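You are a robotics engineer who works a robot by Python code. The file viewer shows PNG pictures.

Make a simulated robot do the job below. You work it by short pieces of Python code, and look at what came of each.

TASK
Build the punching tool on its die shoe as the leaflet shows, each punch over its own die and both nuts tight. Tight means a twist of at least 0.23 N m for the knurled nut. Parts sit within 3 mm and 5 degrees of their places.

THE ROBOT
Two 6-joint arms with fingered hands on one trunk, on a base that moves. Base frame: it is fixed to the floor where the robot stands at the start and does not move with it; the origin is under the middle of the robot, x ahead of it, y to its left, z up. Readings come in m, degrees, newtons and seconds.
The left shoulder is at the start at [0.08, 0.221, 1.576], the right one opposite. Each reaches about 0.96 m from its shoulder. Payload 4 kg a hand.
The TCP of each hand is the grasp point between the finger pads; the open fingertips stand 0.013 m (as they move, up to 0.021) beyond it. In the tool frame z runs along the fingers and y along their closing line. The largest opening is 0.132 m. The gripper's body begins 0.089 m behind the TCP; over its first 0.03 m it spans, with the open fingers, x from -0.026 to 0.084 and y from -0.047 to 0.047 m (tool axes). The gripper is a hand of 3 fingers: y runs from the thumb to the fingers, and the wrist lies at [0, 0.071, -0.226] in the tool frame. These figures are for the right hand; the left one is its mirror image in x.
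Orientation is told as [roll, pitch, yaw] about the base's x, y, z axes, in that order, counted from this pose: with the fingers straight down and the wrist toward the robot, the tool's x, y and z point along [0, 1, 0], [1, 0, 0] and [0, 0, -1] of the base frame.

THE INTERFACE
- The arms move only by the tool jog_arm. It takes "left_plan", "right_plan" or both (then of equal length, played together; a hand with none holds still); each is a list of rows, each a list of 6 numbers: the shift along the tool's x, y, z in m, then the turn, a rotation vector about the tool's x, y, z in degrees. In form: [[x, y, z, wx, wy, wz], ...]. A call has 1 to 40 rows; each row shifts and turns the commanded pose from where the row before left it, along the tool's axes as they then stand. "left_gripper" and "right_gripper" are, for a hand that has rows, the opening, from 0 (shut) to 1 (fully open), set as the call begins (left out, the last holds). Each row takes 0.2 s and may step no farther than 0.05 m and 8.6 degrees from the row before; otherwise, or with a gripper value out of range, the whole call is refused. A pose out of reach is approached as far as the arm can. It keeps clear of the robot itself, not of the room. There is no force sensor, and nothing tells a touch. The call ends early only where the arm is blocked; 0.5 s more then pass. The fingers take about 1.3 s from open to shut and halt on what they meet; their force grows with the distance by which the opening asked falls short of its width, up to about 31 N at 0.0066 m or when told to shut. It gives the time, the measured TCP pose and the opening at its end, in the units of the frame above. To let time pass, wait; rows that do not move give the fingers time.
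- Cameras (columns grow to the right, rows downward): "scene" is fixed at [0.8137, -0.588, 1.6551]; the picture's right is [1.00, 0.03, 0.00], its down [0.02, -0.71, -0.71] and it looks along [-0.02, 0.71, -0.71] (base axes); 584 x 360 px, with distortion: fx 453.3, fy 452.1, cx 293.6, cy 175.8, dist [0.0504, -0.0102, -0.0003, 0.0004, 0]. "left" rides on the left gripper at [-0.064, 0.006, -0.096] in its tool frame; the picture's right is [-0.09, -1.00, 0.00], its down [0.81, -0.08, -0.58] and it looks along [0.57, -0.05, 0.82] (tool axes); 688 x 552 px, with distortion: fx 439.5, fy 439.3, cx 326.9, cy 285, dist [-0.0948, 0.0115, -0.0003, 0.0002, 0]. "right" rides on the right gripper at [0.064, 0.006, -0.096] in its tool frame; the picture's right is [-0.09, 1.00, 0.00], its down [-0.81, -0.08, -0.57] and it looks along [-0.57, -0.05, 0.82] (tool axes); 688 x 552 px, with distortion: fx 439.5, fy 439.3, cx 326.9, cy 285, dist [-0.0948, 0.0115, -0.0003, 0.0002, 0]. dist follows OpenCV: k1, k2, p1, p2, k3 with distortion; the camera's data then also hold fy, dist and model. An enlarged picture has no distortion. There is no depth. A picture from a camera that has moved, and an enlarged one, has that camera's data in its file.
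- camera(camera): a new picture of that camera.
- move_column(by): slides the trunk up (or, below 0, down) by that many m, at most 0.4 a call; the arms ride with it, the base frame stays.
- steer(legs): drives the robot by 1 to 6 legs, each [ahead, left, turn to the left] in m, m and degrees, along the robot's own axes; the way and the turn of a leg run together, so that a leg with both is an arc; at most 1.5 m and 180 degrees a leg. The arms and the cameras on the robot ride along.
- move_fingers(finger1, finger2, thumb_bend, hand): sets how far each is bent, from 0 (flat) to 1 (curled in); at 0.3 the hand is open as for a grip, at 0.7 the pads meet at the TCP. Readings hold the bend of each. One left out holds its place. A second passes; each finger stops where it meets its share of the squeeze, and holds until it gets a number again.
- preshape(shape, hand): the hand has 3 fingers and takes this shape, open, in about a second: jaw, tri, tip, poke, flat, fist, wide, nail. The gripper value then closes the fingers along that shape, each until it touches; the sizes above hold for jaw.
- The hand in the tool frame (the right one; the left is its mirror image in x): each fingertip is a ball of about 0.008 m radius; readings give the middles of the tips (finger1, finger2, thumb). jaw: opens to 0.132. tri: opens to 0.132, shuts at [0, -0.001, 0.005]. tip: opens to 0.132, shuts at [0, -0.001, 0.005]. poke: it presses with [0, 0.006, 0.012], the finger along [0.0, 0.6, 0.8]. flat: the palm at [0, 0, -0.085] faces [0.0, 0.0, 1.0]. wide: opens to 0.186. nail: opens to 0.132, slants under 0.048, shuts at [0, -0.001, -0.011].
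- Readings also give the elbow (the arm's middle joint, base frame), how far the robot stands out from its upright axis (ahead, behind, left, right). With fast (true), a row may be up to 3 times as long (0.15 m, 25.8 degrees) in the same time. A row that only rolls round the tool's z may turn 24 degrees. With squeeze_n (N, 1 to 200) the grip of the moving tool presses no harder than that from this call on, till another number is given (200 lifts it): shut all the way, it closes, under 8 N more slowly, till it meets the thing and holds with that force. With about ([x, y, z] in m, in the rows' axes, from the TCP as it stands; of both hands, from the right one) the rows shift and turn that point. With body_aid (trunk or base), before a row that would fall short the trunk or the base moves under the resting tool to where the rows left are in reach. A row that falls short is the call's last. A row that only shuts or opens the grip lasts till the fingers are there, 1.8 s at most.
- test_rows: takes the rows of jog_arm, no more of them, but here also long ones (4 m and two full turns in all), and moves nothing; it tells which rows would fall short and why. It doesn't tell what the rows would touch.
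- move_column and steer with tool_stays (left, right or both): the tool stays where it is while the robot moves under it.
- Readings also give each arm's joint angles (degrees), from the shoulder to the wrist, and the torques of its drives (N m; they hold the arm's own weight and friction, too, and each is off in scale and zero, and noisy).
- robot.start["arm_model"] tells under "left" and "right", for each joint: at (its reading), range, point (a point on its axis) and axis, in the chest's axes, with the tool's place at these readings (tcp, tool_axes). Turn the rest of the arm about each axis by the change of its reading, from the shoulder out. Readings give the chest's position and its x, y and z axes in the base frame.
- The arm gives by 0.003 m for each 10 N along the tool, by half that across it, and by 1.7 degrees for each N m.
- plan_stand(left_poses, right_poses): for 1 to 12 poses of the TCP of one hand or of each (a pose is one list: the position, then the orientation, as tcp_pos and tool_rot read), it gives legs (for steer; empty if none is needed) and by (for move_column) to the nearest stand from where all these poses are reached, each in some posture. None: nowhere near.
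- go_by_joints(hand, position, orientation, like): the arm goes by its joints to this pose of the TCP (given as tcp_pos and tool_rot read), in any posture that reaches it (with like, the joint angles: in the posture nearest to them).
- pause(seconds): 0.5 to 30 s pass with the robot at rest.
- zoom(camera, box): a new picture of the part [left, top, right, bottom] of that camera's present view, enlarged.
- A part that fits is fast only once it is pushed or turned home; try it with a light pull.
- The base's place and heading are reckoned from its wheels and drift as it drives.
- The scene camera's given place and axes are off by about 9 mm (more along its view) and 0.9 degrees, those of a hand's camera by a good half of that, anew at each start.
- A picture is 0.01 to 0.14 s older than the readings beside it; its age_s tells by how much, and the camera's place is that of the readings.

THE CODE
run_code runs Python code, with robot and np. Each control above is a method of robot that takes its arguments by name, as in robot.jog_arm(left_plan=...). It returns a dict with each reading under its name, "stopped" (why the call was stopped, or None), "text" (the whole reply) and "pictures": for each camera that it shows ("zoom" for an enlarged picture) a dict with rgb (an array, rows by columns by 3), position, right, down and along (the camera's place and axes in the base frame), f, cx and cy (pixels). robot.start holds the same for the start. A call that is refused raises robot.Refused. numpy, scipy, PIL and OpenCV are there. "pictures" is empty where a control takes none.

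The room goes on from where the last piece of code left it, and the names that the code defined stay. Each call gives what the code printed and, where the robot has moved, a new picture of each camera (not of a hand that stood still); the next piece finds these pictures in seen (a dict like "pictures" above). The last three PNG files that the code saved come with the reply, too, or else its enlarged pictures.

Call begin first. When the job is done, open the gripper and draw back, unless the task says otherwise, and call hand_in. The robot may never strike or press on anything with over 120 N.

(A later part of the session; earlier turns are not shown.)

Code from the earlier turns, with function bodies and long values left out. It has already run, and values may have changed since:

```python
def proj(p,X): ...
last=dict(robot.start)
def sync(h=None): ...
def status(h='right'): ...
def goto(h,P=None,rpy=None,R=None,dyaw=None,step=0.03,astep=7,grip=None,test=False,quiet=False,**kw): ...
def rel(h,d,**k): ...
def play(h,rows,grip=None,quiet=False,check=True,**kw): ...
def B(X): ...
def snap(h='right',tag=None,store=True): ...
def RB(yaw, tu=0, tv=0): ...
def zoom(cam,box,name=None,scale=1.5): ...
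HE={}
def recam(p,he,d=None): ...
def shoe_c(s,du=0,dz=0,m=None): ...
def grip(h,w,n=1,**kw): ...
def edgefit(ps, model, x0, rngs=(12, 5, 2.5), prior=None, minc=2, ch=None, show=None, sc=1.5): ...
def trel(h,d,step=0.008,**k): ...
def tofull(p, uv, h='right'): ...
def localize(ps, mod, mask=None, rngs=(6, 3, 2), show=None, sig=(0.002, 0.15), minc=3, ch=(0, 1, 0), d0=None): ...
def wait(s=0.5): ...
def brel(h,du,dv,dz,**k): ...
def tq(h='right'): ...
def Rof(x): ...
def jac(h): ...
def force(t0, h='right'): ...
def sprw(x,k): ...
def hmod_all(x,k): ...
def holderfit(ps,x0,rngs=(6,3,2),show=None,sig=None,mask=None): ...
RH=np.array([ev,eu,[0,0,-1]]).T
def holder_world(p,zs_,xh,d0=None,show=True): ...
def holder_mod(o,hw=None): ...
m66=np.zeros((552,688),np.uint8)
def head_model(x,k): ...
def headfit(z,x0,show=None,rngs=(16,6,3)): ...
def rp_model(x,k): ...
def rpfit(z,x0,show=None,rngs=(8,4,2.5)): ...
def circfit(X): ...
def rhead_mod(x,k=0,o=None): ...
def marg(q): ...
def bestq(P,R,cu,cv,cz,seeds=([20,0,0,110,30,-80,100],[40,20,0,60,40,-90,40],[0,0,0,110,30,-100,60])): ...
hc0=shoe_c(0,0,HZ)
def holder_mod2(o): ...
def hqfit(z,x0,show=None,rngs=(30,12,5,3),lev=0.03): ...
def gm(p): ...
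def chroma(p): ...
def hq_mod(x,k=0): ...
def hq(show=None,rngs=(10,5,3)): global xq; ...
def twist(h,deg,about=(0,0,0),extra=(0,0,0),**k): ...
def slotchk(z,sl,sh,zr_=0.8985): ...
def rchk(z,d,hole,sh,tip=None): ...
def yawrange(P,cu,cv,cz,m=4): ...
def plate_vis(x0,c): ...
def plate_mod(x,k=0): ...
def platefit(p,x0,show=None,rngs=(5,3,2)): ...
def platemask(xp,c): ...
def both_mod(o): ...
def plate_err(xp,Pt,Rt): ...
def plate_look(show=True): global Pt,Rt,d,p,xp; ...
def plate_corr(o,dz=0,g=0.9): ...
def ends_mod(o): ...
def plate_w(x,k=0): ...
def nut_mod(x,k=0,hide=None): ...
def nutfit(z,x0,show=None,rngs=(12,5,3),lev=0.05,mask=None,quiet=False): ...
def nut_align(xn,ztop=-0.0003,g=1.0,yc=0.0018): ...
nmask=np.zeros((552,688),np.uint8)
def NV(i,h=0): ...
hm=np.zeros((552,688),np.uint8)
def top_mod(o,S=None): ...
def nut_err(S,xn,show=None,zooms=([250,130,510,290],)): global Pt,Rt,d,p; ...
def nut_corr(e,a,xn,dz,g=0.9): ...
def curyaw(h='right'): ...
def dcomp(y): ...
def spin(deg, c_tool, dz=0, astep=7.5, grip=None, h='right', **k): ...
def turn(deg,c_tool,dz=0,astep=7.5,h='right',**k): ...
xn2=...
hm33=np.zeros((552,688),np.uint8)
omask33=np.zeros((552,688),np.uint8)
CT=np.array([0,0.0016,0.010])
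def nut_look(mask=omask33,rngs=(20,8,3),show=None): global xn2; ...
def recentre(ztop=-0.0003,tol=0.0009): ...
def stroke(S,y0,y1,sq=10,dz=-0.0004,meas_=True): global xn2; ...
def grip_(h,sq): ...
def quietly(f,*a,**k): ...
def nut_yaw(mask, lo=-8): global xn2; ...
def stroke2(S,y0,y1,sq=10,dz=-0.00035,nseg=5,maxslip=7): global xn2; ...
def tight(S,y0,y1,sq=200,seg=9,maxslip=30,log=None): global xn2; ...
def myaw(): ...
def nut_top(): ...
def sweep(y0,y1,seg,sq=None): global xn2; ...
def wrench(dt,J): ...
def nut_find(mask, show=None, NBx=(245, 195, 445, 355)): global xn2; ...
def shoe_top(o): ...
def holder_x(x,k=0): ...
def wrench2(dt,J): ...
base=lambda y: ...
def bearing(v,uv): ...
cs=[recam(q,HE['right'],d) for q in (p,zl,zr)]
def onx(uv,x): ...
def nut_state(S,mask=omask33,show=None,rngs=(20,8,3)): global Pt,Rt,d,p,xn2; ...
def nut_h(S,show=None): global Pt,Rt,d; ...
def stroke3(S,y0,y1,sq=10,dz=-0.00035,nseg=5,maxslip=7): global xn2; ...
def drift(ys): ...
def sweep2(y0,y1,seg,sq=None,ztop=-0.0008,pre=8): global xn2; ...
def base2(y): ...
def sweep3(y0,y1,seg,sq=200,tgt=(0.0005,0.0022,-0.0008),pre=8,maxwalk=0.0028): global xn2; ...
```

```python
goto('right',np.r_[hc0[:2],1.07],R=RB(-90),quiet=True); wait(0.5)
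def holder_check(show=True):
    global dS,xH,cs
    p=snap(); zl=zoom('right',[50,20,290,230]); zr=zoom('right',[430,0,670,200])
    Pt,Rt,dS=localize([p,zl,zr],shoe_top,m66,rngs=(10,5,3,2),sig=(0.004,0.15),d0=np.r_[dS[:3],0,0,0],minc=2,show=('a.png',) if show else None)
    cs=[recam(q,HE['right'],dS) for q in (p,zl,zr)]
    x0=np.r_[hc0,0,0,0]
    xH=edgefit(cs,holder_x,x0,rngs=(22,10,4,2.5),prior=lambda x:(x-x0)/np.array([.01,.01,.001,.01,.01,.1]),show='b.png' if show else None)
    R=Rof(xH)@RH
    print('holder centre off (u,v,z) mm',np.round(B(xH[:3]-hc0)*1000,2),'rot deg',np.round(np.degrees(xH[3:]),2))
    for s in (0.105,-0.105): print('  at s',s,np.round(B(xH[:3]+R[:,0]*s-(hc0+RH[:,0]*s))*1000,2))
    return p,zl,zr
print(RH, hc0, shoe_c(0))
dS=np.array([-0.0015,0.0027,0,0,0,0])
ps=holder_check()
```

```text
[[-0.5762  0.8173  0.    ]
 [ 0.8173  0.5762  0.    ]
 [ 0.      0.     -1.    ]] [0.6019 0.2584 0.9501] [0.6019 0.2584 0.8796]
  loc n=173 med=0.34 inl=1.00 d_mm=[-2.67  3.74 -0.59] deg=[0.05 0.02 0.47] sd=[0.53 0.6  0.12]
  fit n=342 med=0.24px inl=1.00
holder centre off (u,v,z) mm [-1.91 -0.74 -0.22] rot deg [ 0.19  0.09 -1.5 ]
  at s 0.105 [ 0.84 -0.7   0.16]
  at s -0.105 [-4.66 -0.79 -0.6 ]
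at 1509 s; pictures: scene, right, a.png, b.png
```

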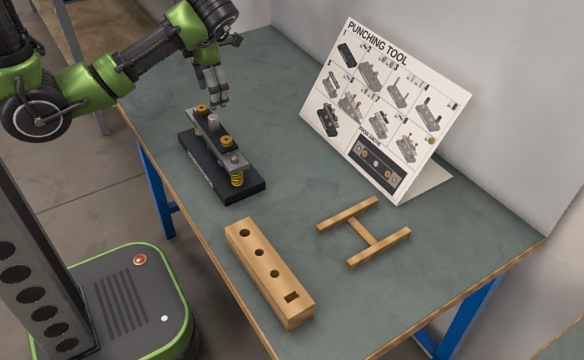

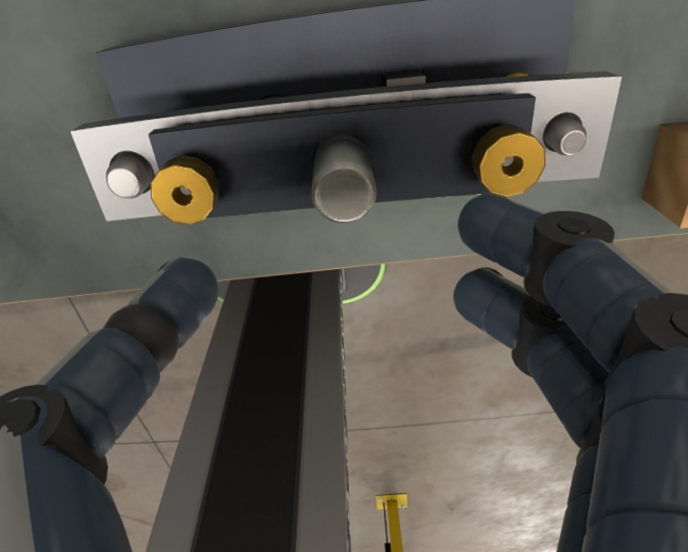

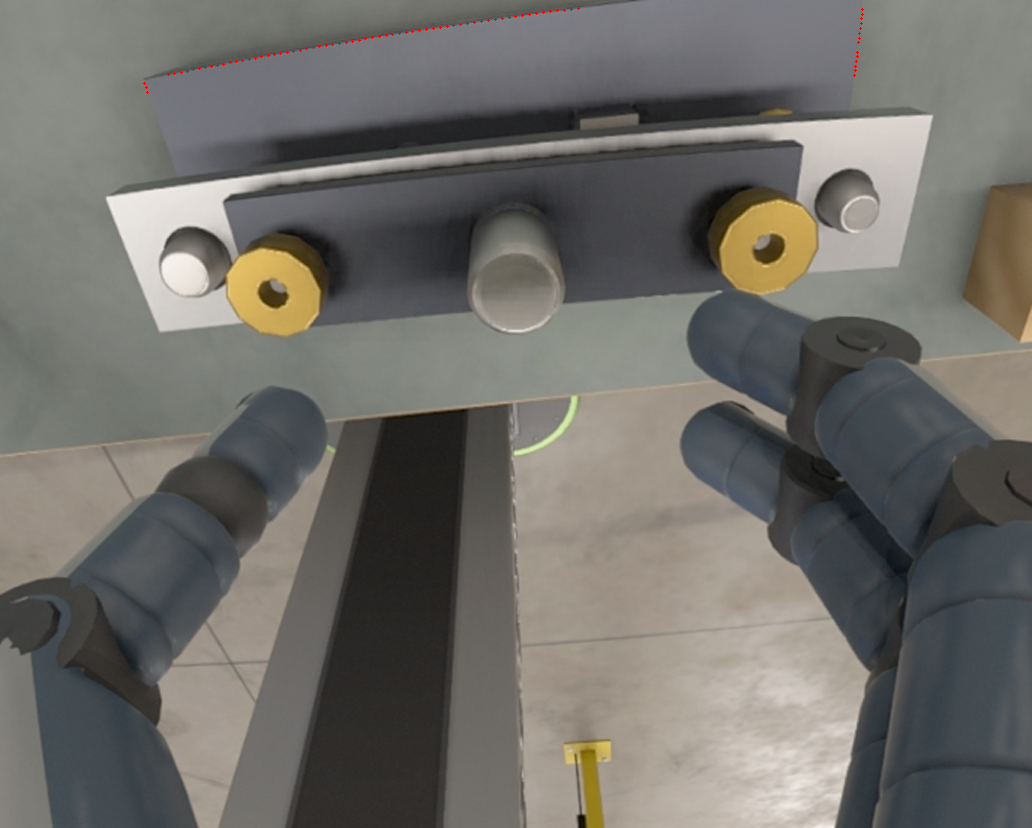

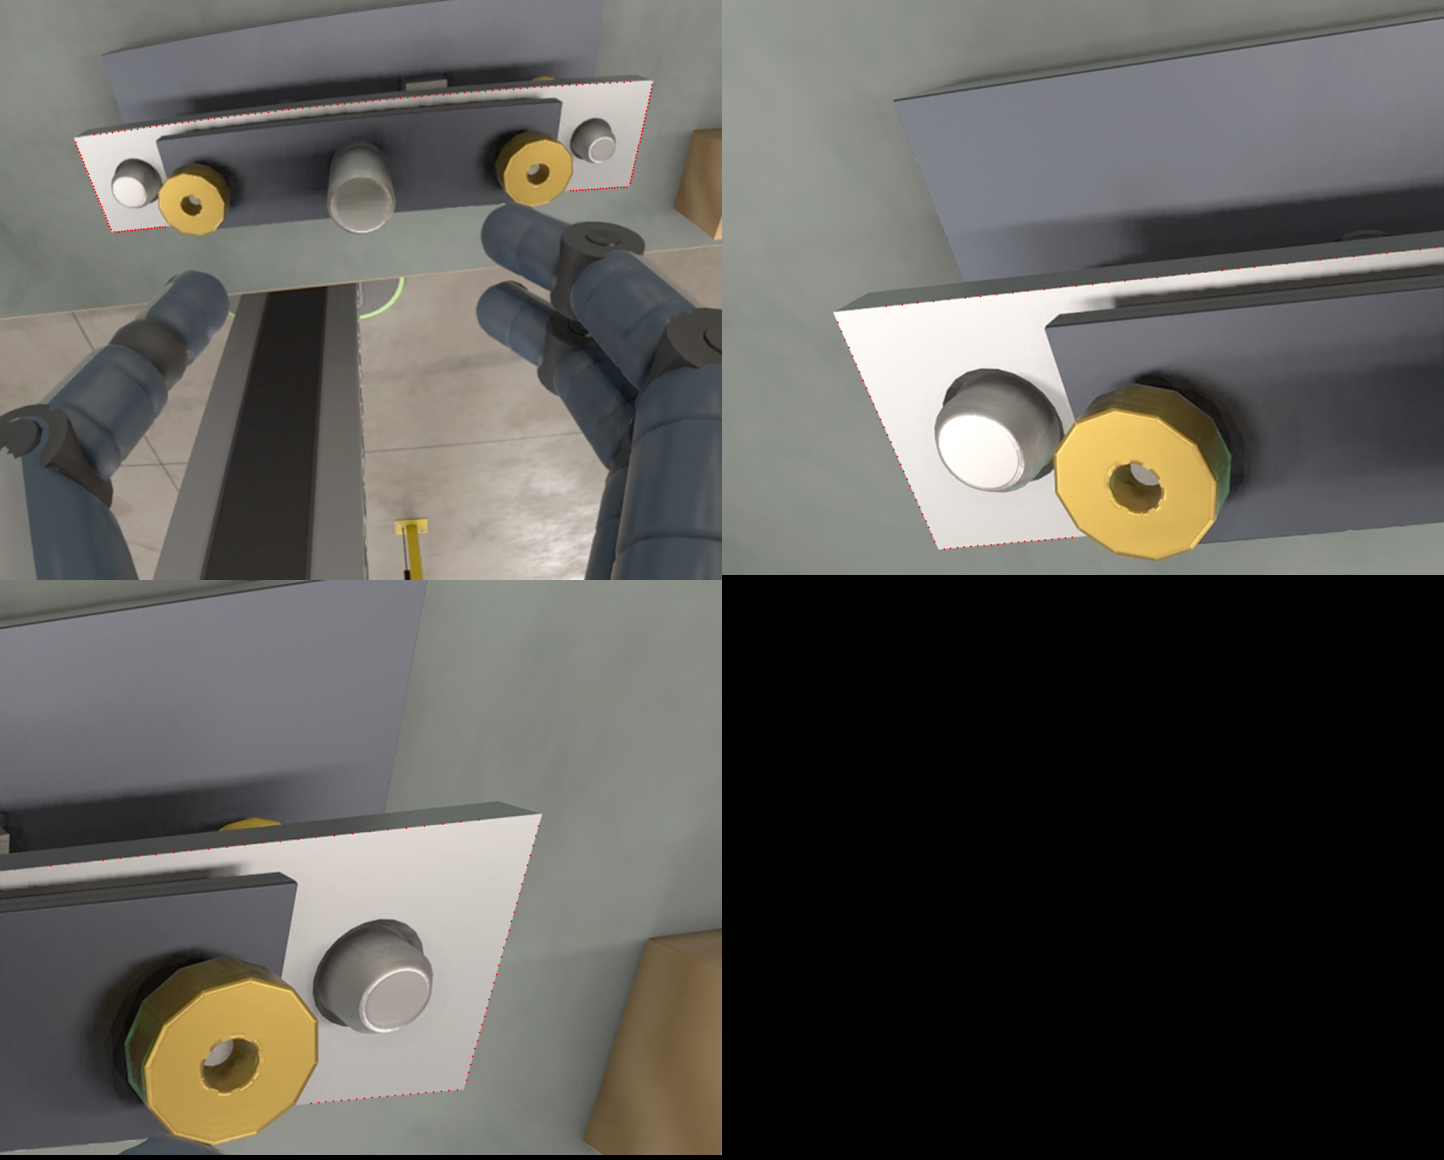

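```python
RHx=Rof(xH)@RH; N1=xH[:3]-RHx[:,0]*0.07+[0,0,0.0373]
y=-100; R=RB(y); Pn=N1-dS[:3]-R@np.array([0,0.0018,0])
grip('right',0.033,3)
goto('right',Pn+[0,0,0.075],R=R,quiet=True)
goto('right',Pn+[0,0,0.020],R=R,quiet=True,step=0.015); wait(0.5); status()
z=zoom('right',[245,130,445,290]); xn2=nutfit(z,np.array([0,0.0018,0.020,0.018,0.015,0]),rngs=(25,10,4),mask=omask33,lev=0.01,show='c.png')
for yy in (-70,-80,-150): 
    R=RB(yy); print(yy,end=' '); goto('right',N1-dS[:3]-R@np.array([0,0.0018,0]),R=R,test=True)
```

```text
w 0.0333 bend [0.6, 0.61, 0.6] tips [[0.0123, 0.0248, 0.0042], [-0.0121, 0.0246, 0.0054], [-0.0004, -0.0248, 0.0037]]
t=1513.1 right P=[0.6411 0.1961 1.0065] rpy=[ -0.1   0.1 -66.8] err_mm=[-0.4 -0.2 -1. ] errdeg=[ 0.1  0.1 -0.2] w=0.0334 q=[  12   -9    0  111   41 -101   95]
  fit n=63 med=0.44px inl=0.94
nut [-1.4   1.58 18.  ] [-0.35  1.53  8.98] []
-70 every row is in reach
right fingertips at the last pose, as now bent (base frame): [[0.669, 0.189, 0.981], [0.655, 0.17, 0.981], [0.623, 0.209, 0.982]]
-80 every row is in reach
right fingertips at the last pose, as now bent (base frame): [[0.669, 0.185, 0.981], [0.651, 0.169, 0.981], [0.626, 0.213, 0.982]]
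-150 every row is in reach
right fingertips at the last pose, as now bent (base frame): [[0.645, 0.168, 0.981], [0.624, 0.179, 0.981], [0.657, 0.217, 0.982]]
at 1513 s; pictures: scene, right, c.png
```

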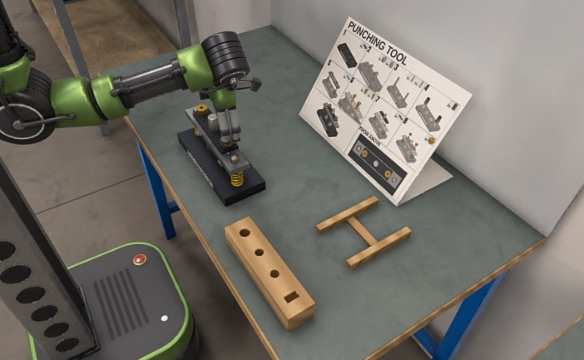

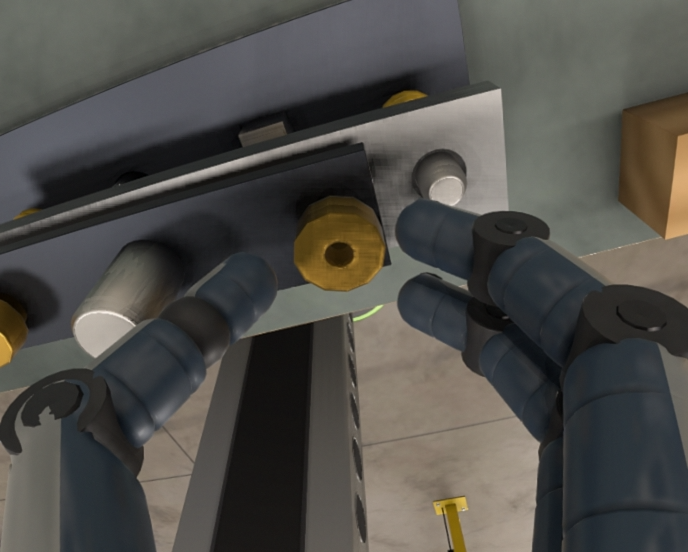

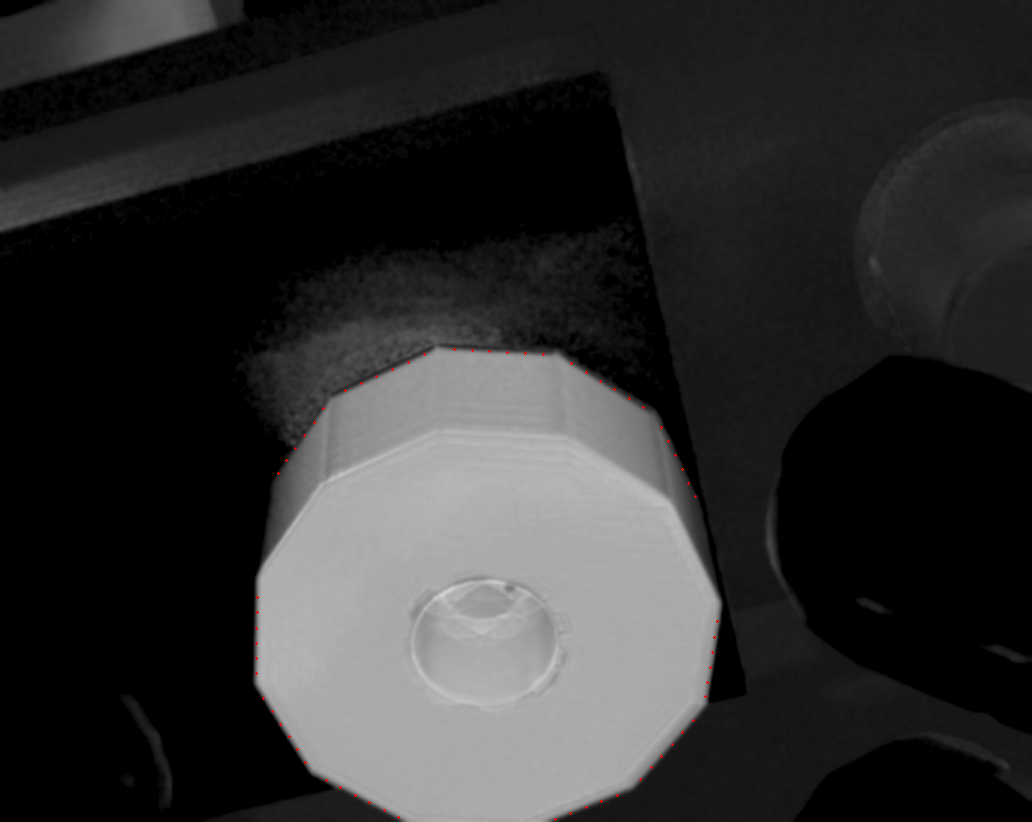

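```python
trel('right',[-0.0014,-0.0004,0.009],quiet=True); trel('right',[0,0,0.0088],quiet=True); wait(0.5)
print(quietly(nut_find,omask33),np.round(xn2[:3]*1000,1))
Lb=quietly(sweep2,-88,-130,6); Lb+=quietly(sweep2,-88,-130,6)
Yb=np.array([l[0] for l in Lb]); Tb=np.array([l[1] for l in Lb]); cb=np.polyfit(Yb+86,Tb,2)
print(np.round(np.std(Tb-np.array([base2(y) for y in Yb]),0),2)); status()
```

```text
(np.float64(9.352954917566855), np.float64(55.03038510198274)) [0.  2.3 0.1]
start [-0.1  1.6  0.4] score 58 yaw%30 10.5
nut yaw%30 10.5 -> 10.3 [-1.1  2.6  0.7]
start [-0.5  1.5 -0. ] score 57 yaw%30 10.5
nut yaw%30 10.5 -> 10.4 [-1.8  1.7 -0.1]
[0.28 0.35 0.19 0.28 0.04 0.04 0.05]
t=1533.6 right P=[0.6423 0.1952 0.987 ] rpy=[ -0.4  -0.1 -96.9] err_mm=[ 1.6 -1.2 -2.7] errdeg=[-0.1  0.4 -0.3] w=0.0334 q=[ 11 -15   0 112  35 -79 117]
at 1534 s; pictures: scene, right, 2994_zoom.png, 2998_zoom.png, 3006_zoom.png
```

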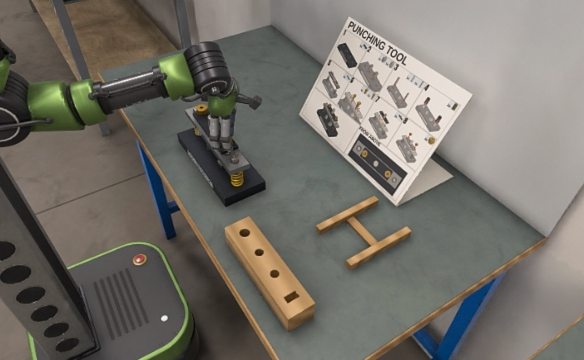

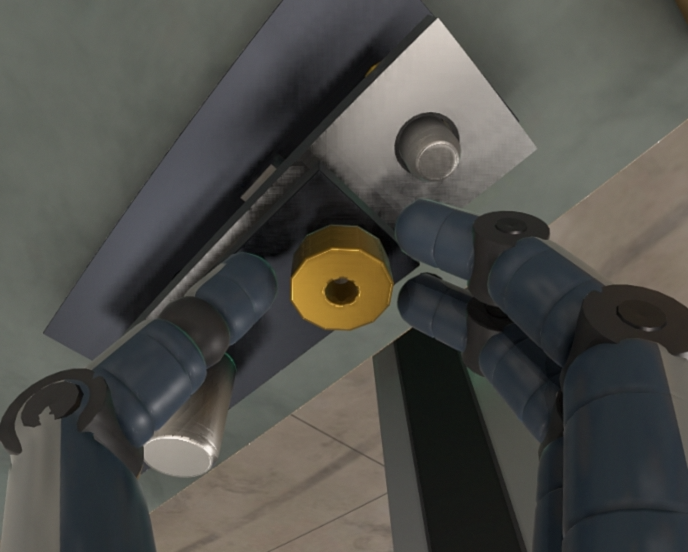

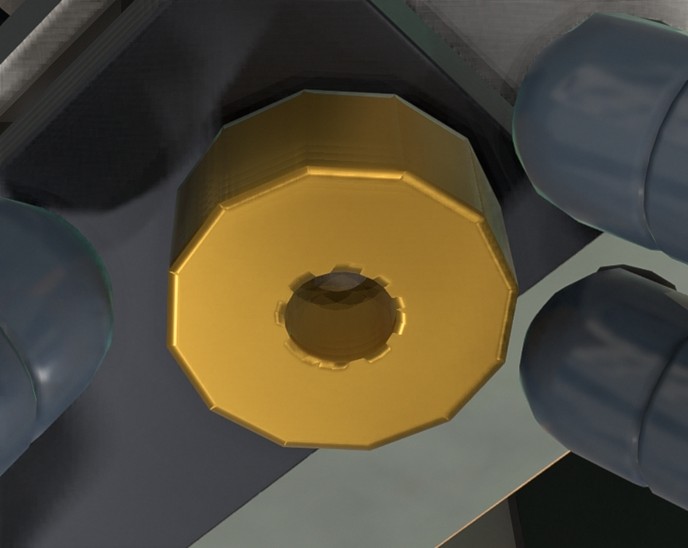

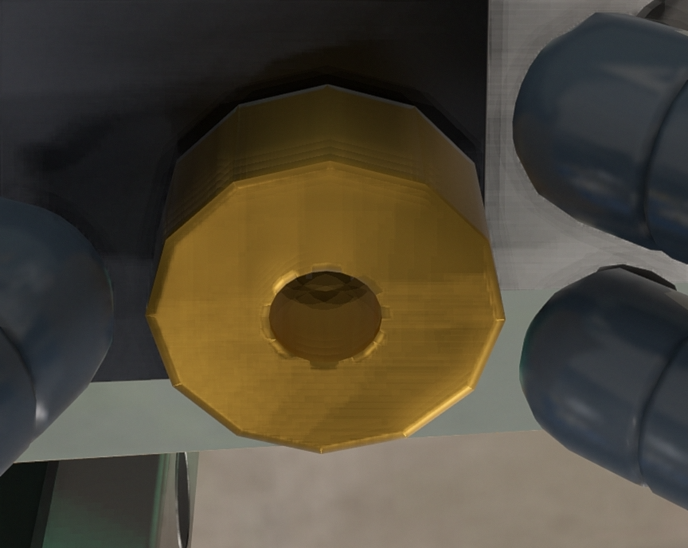

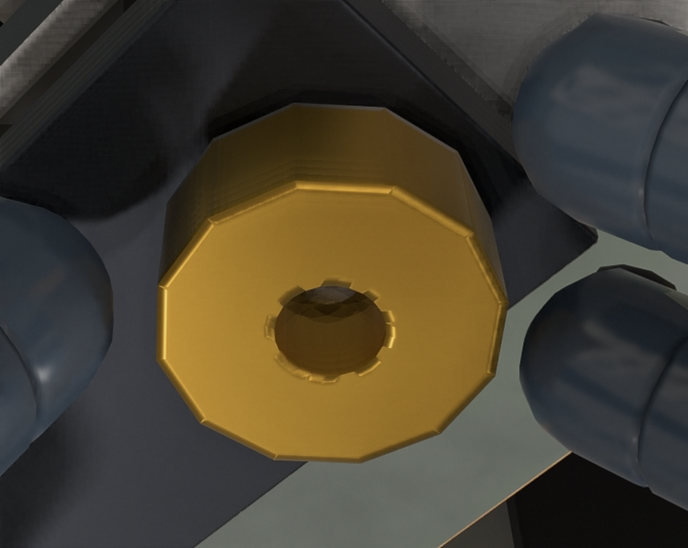

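```python
L6=quietly(sweep3,-95,-119,3,maxwalk=0.002); status()
```

```text
start [ 0.7  1.8 -1.3] yaw%30 10.4
  gripped [ 0.7  2.  -1.7] a 14.5 yaw%30 10.4 w 0.0214
  yaw -98 nut [ 0.7  2.1 -1.8] a 12.1 yaw%30 10.1 F [-1.   0.5 -4.8] M [ 0.03 -0.03  0.21]
  yaw -101 nut [ 0.7  2.2 -1.5] a 10.4 yaw%30 9.0 F [-2.3 -1.1 -5.1] M [-0.02  0.    0.3 ]
  yaw -104 nut [ 1.4  2.2 -1.6] a 7.0 yaw%30 9.3 F [-2.3 -1.7 -4.2] M [0.01 0.   0.35]
  yaw -107 nut [ 2.7  2.  -1.6] a 3.9 yaw%30 9.3 F [-2.9 -0.  -4.6] M [0.03 0.01 0.17]
  yaw -110 nut [ 4.2  1.8 -1.9] a 0.2 yaw%30 9.8 F [-2.4  0.9 -3. ] M [-0.04  0.    0.14]
  yaw -113 nut [ 4.4  1.9 -1.9] a -2.1 yaw%30 9.5 F [-2.   2.9 -2.9] M [-0.03  0.02  0.39]
  yaw -116 nut [ 4.9  1.8 -2. ] a -4.8 yaw%30 9.1 F [-2.7  3.  -2.6] M [0.02 0.02 0.32]
  yaw -119 nut [ 5.3  1.8 -1.9] a -7.1 yaw%30 8.7 F [-3.5  3.2 -2.5] M [ 0.05 -0.05  0.46]
nut yaw%30 10.4 -> 10.1 [ 1.   2.3 -0.8]
t=1549.2 right P=[0.6406 0.1957 0.9884] rpy=[ -0.2  -0.1 -86. ] err_mm=[ 1.6 -1.2 -0.4] errdeg=[-0.1  0.2 -0.4] w=0.0346 q=[ 12 -13   0 111  38 -86 108]
at 1549 s; pictures: scene, right, 3036_zoom.png, 3038_zoom.png, 3041_zoom.png
```

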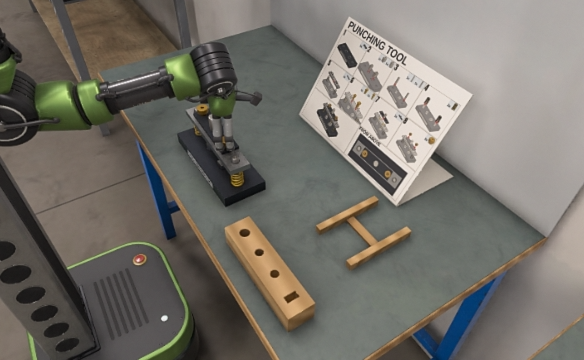

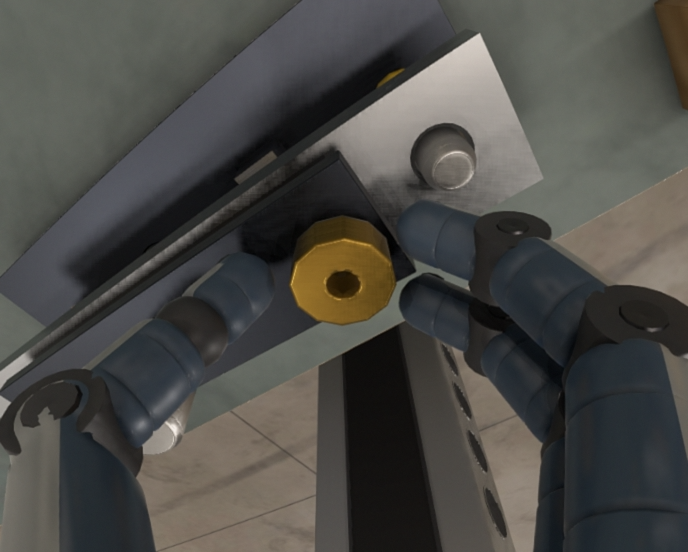

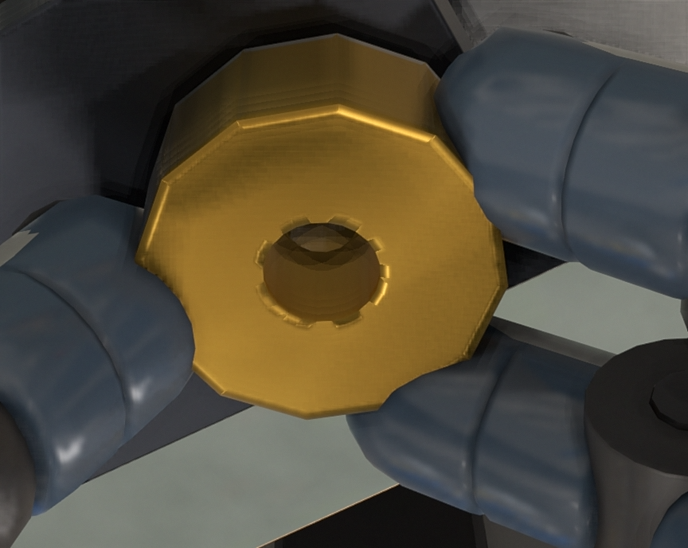

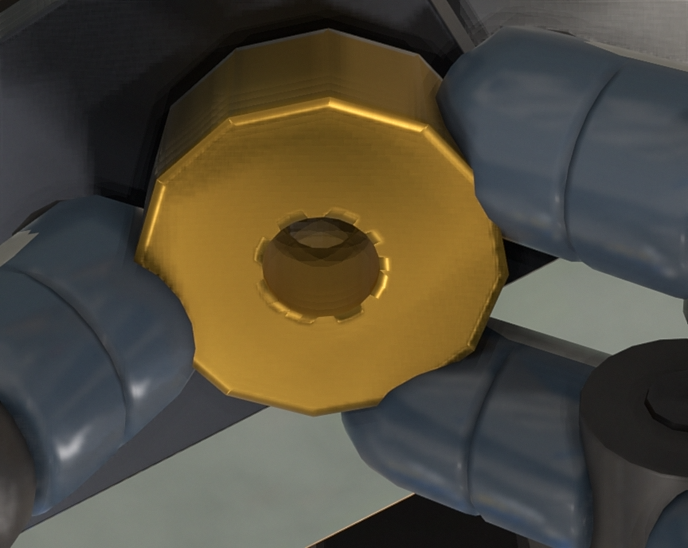

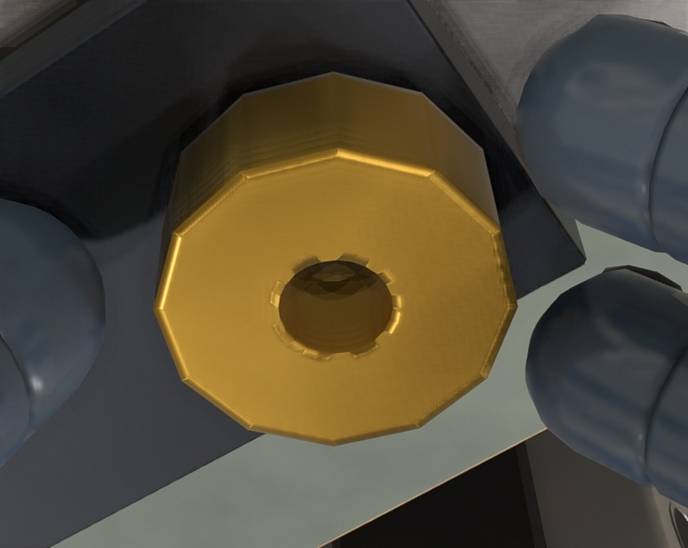

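```python
turn(-95-curyaw(),CT,astep=6,check=False); wait(0.5)
print(quietly(nut_find,omask33),np.round(xn2[:3]*1000,1))
def end_check(mask,show=False):
    global dS,xH,cs
    p=snap(store=False); zr=zoom('right',[330,0,590,210])
    Pt,Rt,dS=localize([p,zr],shoe_top,mask,rngs=(8,4,2),sig=(0.003,0.15),d0=np.r_[dS[:3],0,0,0],minc=2,show=('a.png',) if show else None)
    cs=[recam(q,HE['right'],dS) for q in (p,zr)]
    x0=xH.copy()
    def mod(x,k):
        X,T,N,sg=holder_x(x,k); q=(p,zr)[k]; c=cs[k]
        key=('ok',k)
        if key not in cache:
            X0=holder_x(x0,k)[0]; uv=proj(c,X0); H_,W_=q['rgb'].shape[:2]; v=X0-c['position']; v/=np.linalg.norm(v,axis=1,keepdims=True)
            ok=(uv[:,0]>5)&(uv[:,0]<W_-6)&(uv[:,1]>5)&(uv[:,1]<H_-6)&(v@c['along']>0.6); fu=tofull(q,uv[ok]); ok[ok]&=mask[np.clip(fu[:,1],0,551).astype(int),np.clip(fu[:,0],0,687).astype(int)]==0
            cache[key]=np.where(ok)[0]
        i=cache[key]; return X[i],T[i],N[i],np.broadcast_to(sg,len(X))[i]
    cache={}
    xr=np.r_[hc0,0,0,0]
    xH=edgefit(cs,mod,x0,rngs=(16,8,4,2.5),prior=lambda x:(x-xr)/np.array([.01,.01,.001,.01,.01,.1]),show='b.png' if show else None)
    R=Rof(xH)@RH
    print('centre',np.round(B(xH[:3]-hc0)*1000,2),'rot',np.round(np.degrees(xH[3:]),2),' ends',*[np.round(B(xH[:3]+R[:,0]*s-(hc0+RH[:,0]*s))*1000,2) for s in (0.105,-0.105)])
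end_check(hm33,True)
```

```text
(np.float64(14.140539509774296), np.float64(57.89732263253364)) [ 0.6  3.2 -0.5]
  loc n=103 med=0.40 inl=0.93 d_mm=[-0.87  5.89 -1.69] deg=[0.05 0.01 0.42] sd=[0.48 0.81 2.88]
  fit n=104 med=0.21px inl=1.00
centre [-0.06 -0.93  0.  ] rot [-0.2   0.06 -1.52]  ends [ 2.74 -0.89 -0.24] [-2.85 -0.98  0.24]
at 1551 s; pictures: scene, right, a.png, b.png
```

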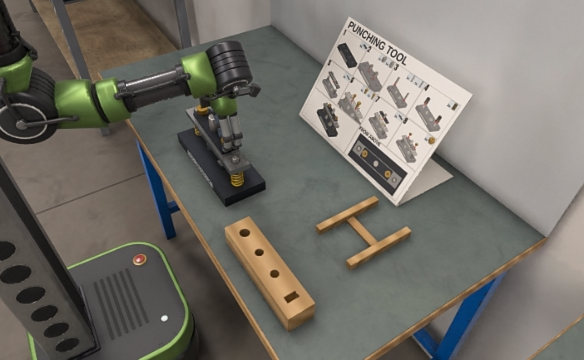

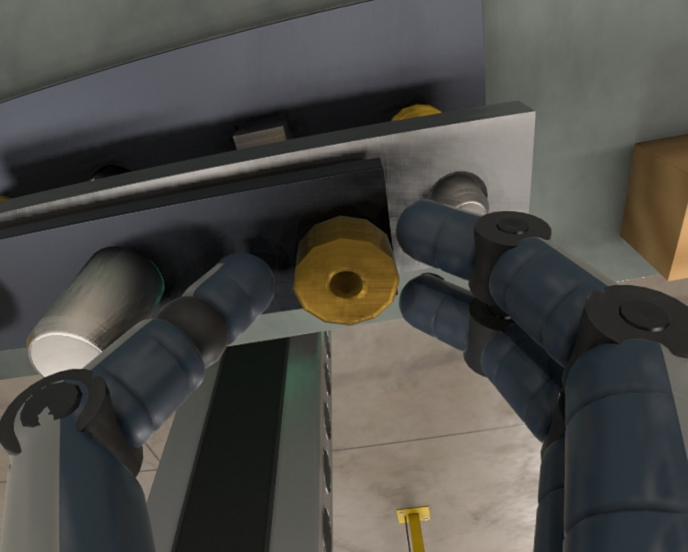

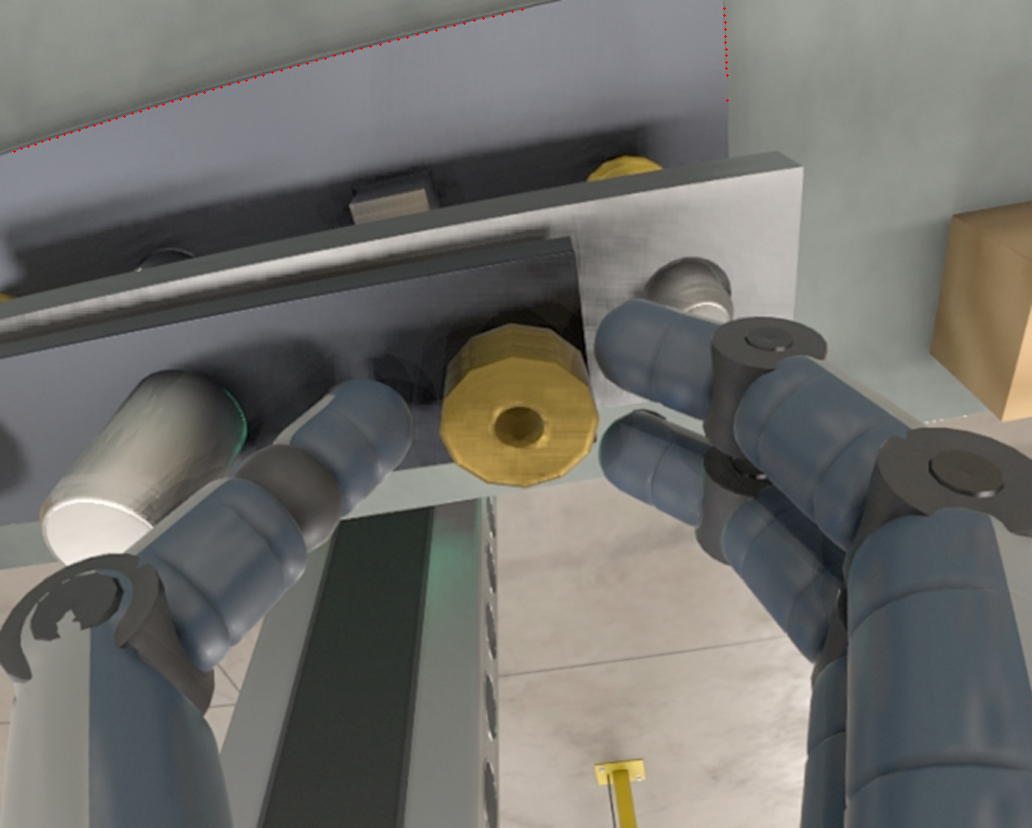

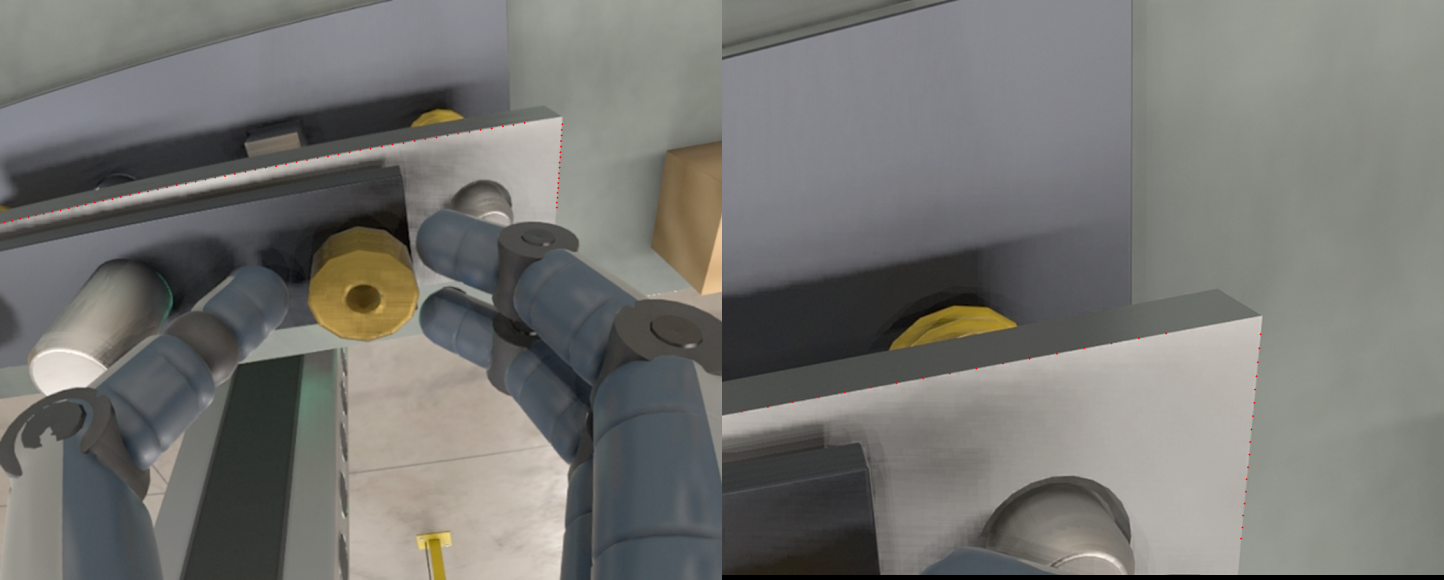

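```python
e=xn2[:3]-np.array([0.0003,0.002,-0.0008]); trel('right',e*0.8,quiet=True); wait(0.5)
t0=tq('right'); grip_('right',15); wait(0.5)
for k in range(5):
    brel('right',0.001,0,0,quiet=True); wait(0.5)
    a,_=quietly(nut_find,nmask); print(k+1,'F',force(t0),'nut',np.round(xn2[:3]*1000,1),end=' '); quietly(end_check,hm)
    if np.degrees(xH[5])>-0.15 or abs(force(t0)[0])>10: break
```

```text
1 F [-2.5 -0.3 -1.4] nut [ 0.4  2.7 -0.9] centre [-0.17 -0.93  0.  ] rot [-0.28  0.08 -1.51]  ends [ 2.59 -0.89 -0.33] [-2.94 -0.98  0.33]
2 F [-2.9  1.1 -1.4] nut [ 0.4  2.7 -1. ] centre [ 0.62 -0.71  0.  ] rot [-0.36  0.11 -1.49]  ends [ 3.34 -0.67 -0.43] [-2.1  -0.76  0.43]
3 F [-2.8  1.5 -1.5] nut [ 0.5  2.7 -1.1] centre [ 0.82 -0.9   0.  ] rot [-0.59  0.18 -1.41]  ends [ 3.4  -0.85 -0.7 ] [-1.75 -0.94  0.7 ]
4 F [-2.7 -0.1 -1.1] nut [ 0.5  2.8 -1.2] centre [ 1.69 -0.58 -0.  ] rot [-0.92  0.29 -1.31]  ends [ 4.08 -0.54 -1.09] [-0.7  -0.61  1.09]
5 F [-2.8  1.6 -0.8] nut [ 0.6  2.6 -1.3] centre [ 2.52 -0.54 -0.01] rot [-1.46  0.45 -1.19]  ends [ 4.68 -0.52 -1.74] [ 0.36 -0.57  1.72]
at 1559 s; pictures: scene, right, 3077_zoom.png, 3081_zoom.png, 3083_zoom.png
```

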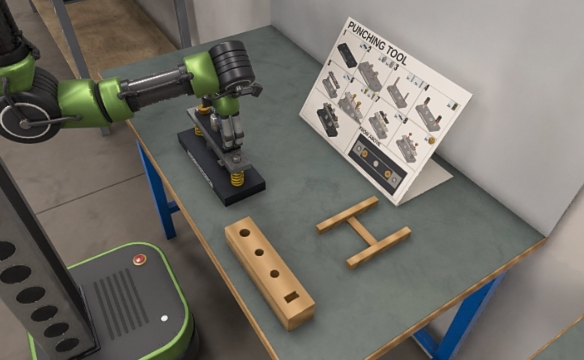

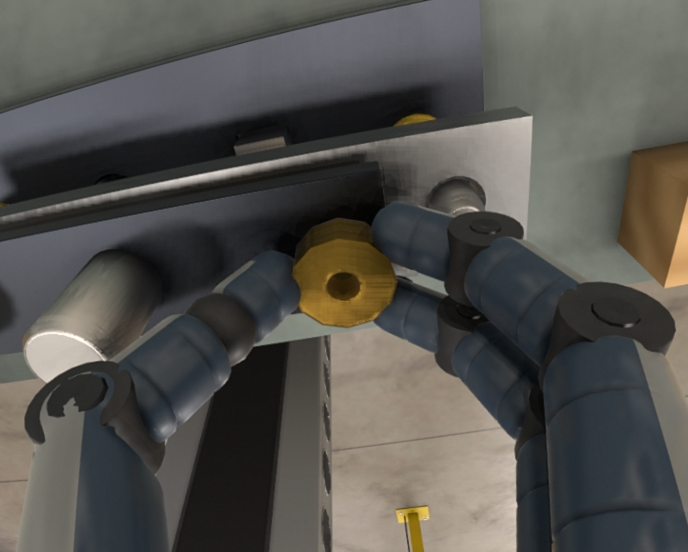

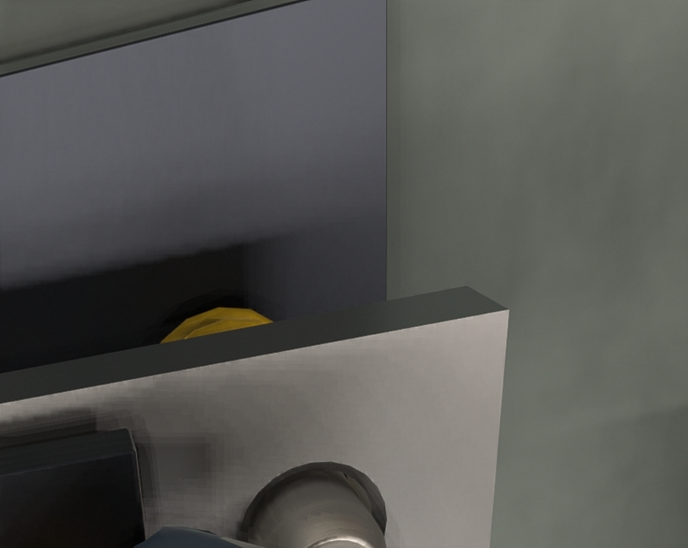

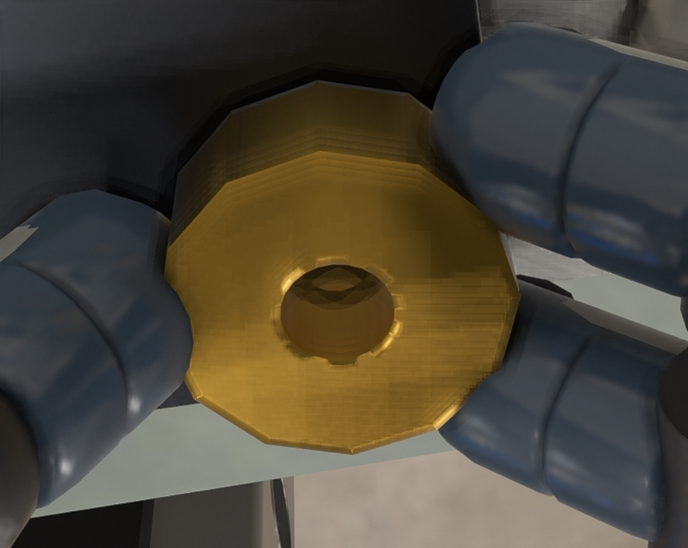

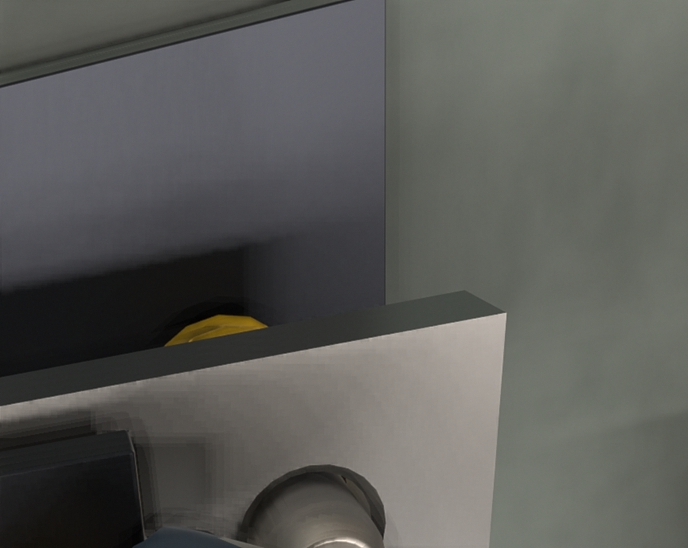

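```python
play('right',[[0]*6]*3,grip=0.033/0.132,quiet=True,check=False); wait(0.5)
print(quietly(nut_find,omask33),np.round(xn2[:3]*1000,1))
sync('right'); rel('right',[0,0,0.04],quiet=True,step=0.01); rel('right',[0,0,0.04],quiet=True); grip('right',0.066,3)
goto('right',np.r_[hc0[:2],1.07],R=RB(-90),quiet=True); wait(0.5)
dS=np.array([-0.0025,0.0037,-0.0005,0,0,0]); ps=holder_check()
```

```text
(np.float64(14.218690444354843), np.float64(56.34171335717553)) [-4.2  2.4 -0.8]
w 0.065 bend [0.5, 0.5, 0.5] tips [[0.0123, 0.0414, 0.0046], [-0.0116, 0.0411, 0.0046], [0.0005, -0.0421, 0.0038]]
  loc n=183 med=0.35 inl=0.99 d_mm=[-1.88  4.26 -1.33] deg=[0.06 0.01 0.55] sd=[0.54 0.6  0.12]
  fit n=341 med=0.22px inl=1.00
holder centre off (u,v,z) mm [-0.33 -1.57 -0.22] rot deg [ 0.09  0.12 -1.44]
  at s 0.105 [ 2.3  -1.52  0.04]
  at s -0.105 [-2.97 -1.61 -0.48]
at 1566 s; pictures: scene, right, a.png, b.png
```

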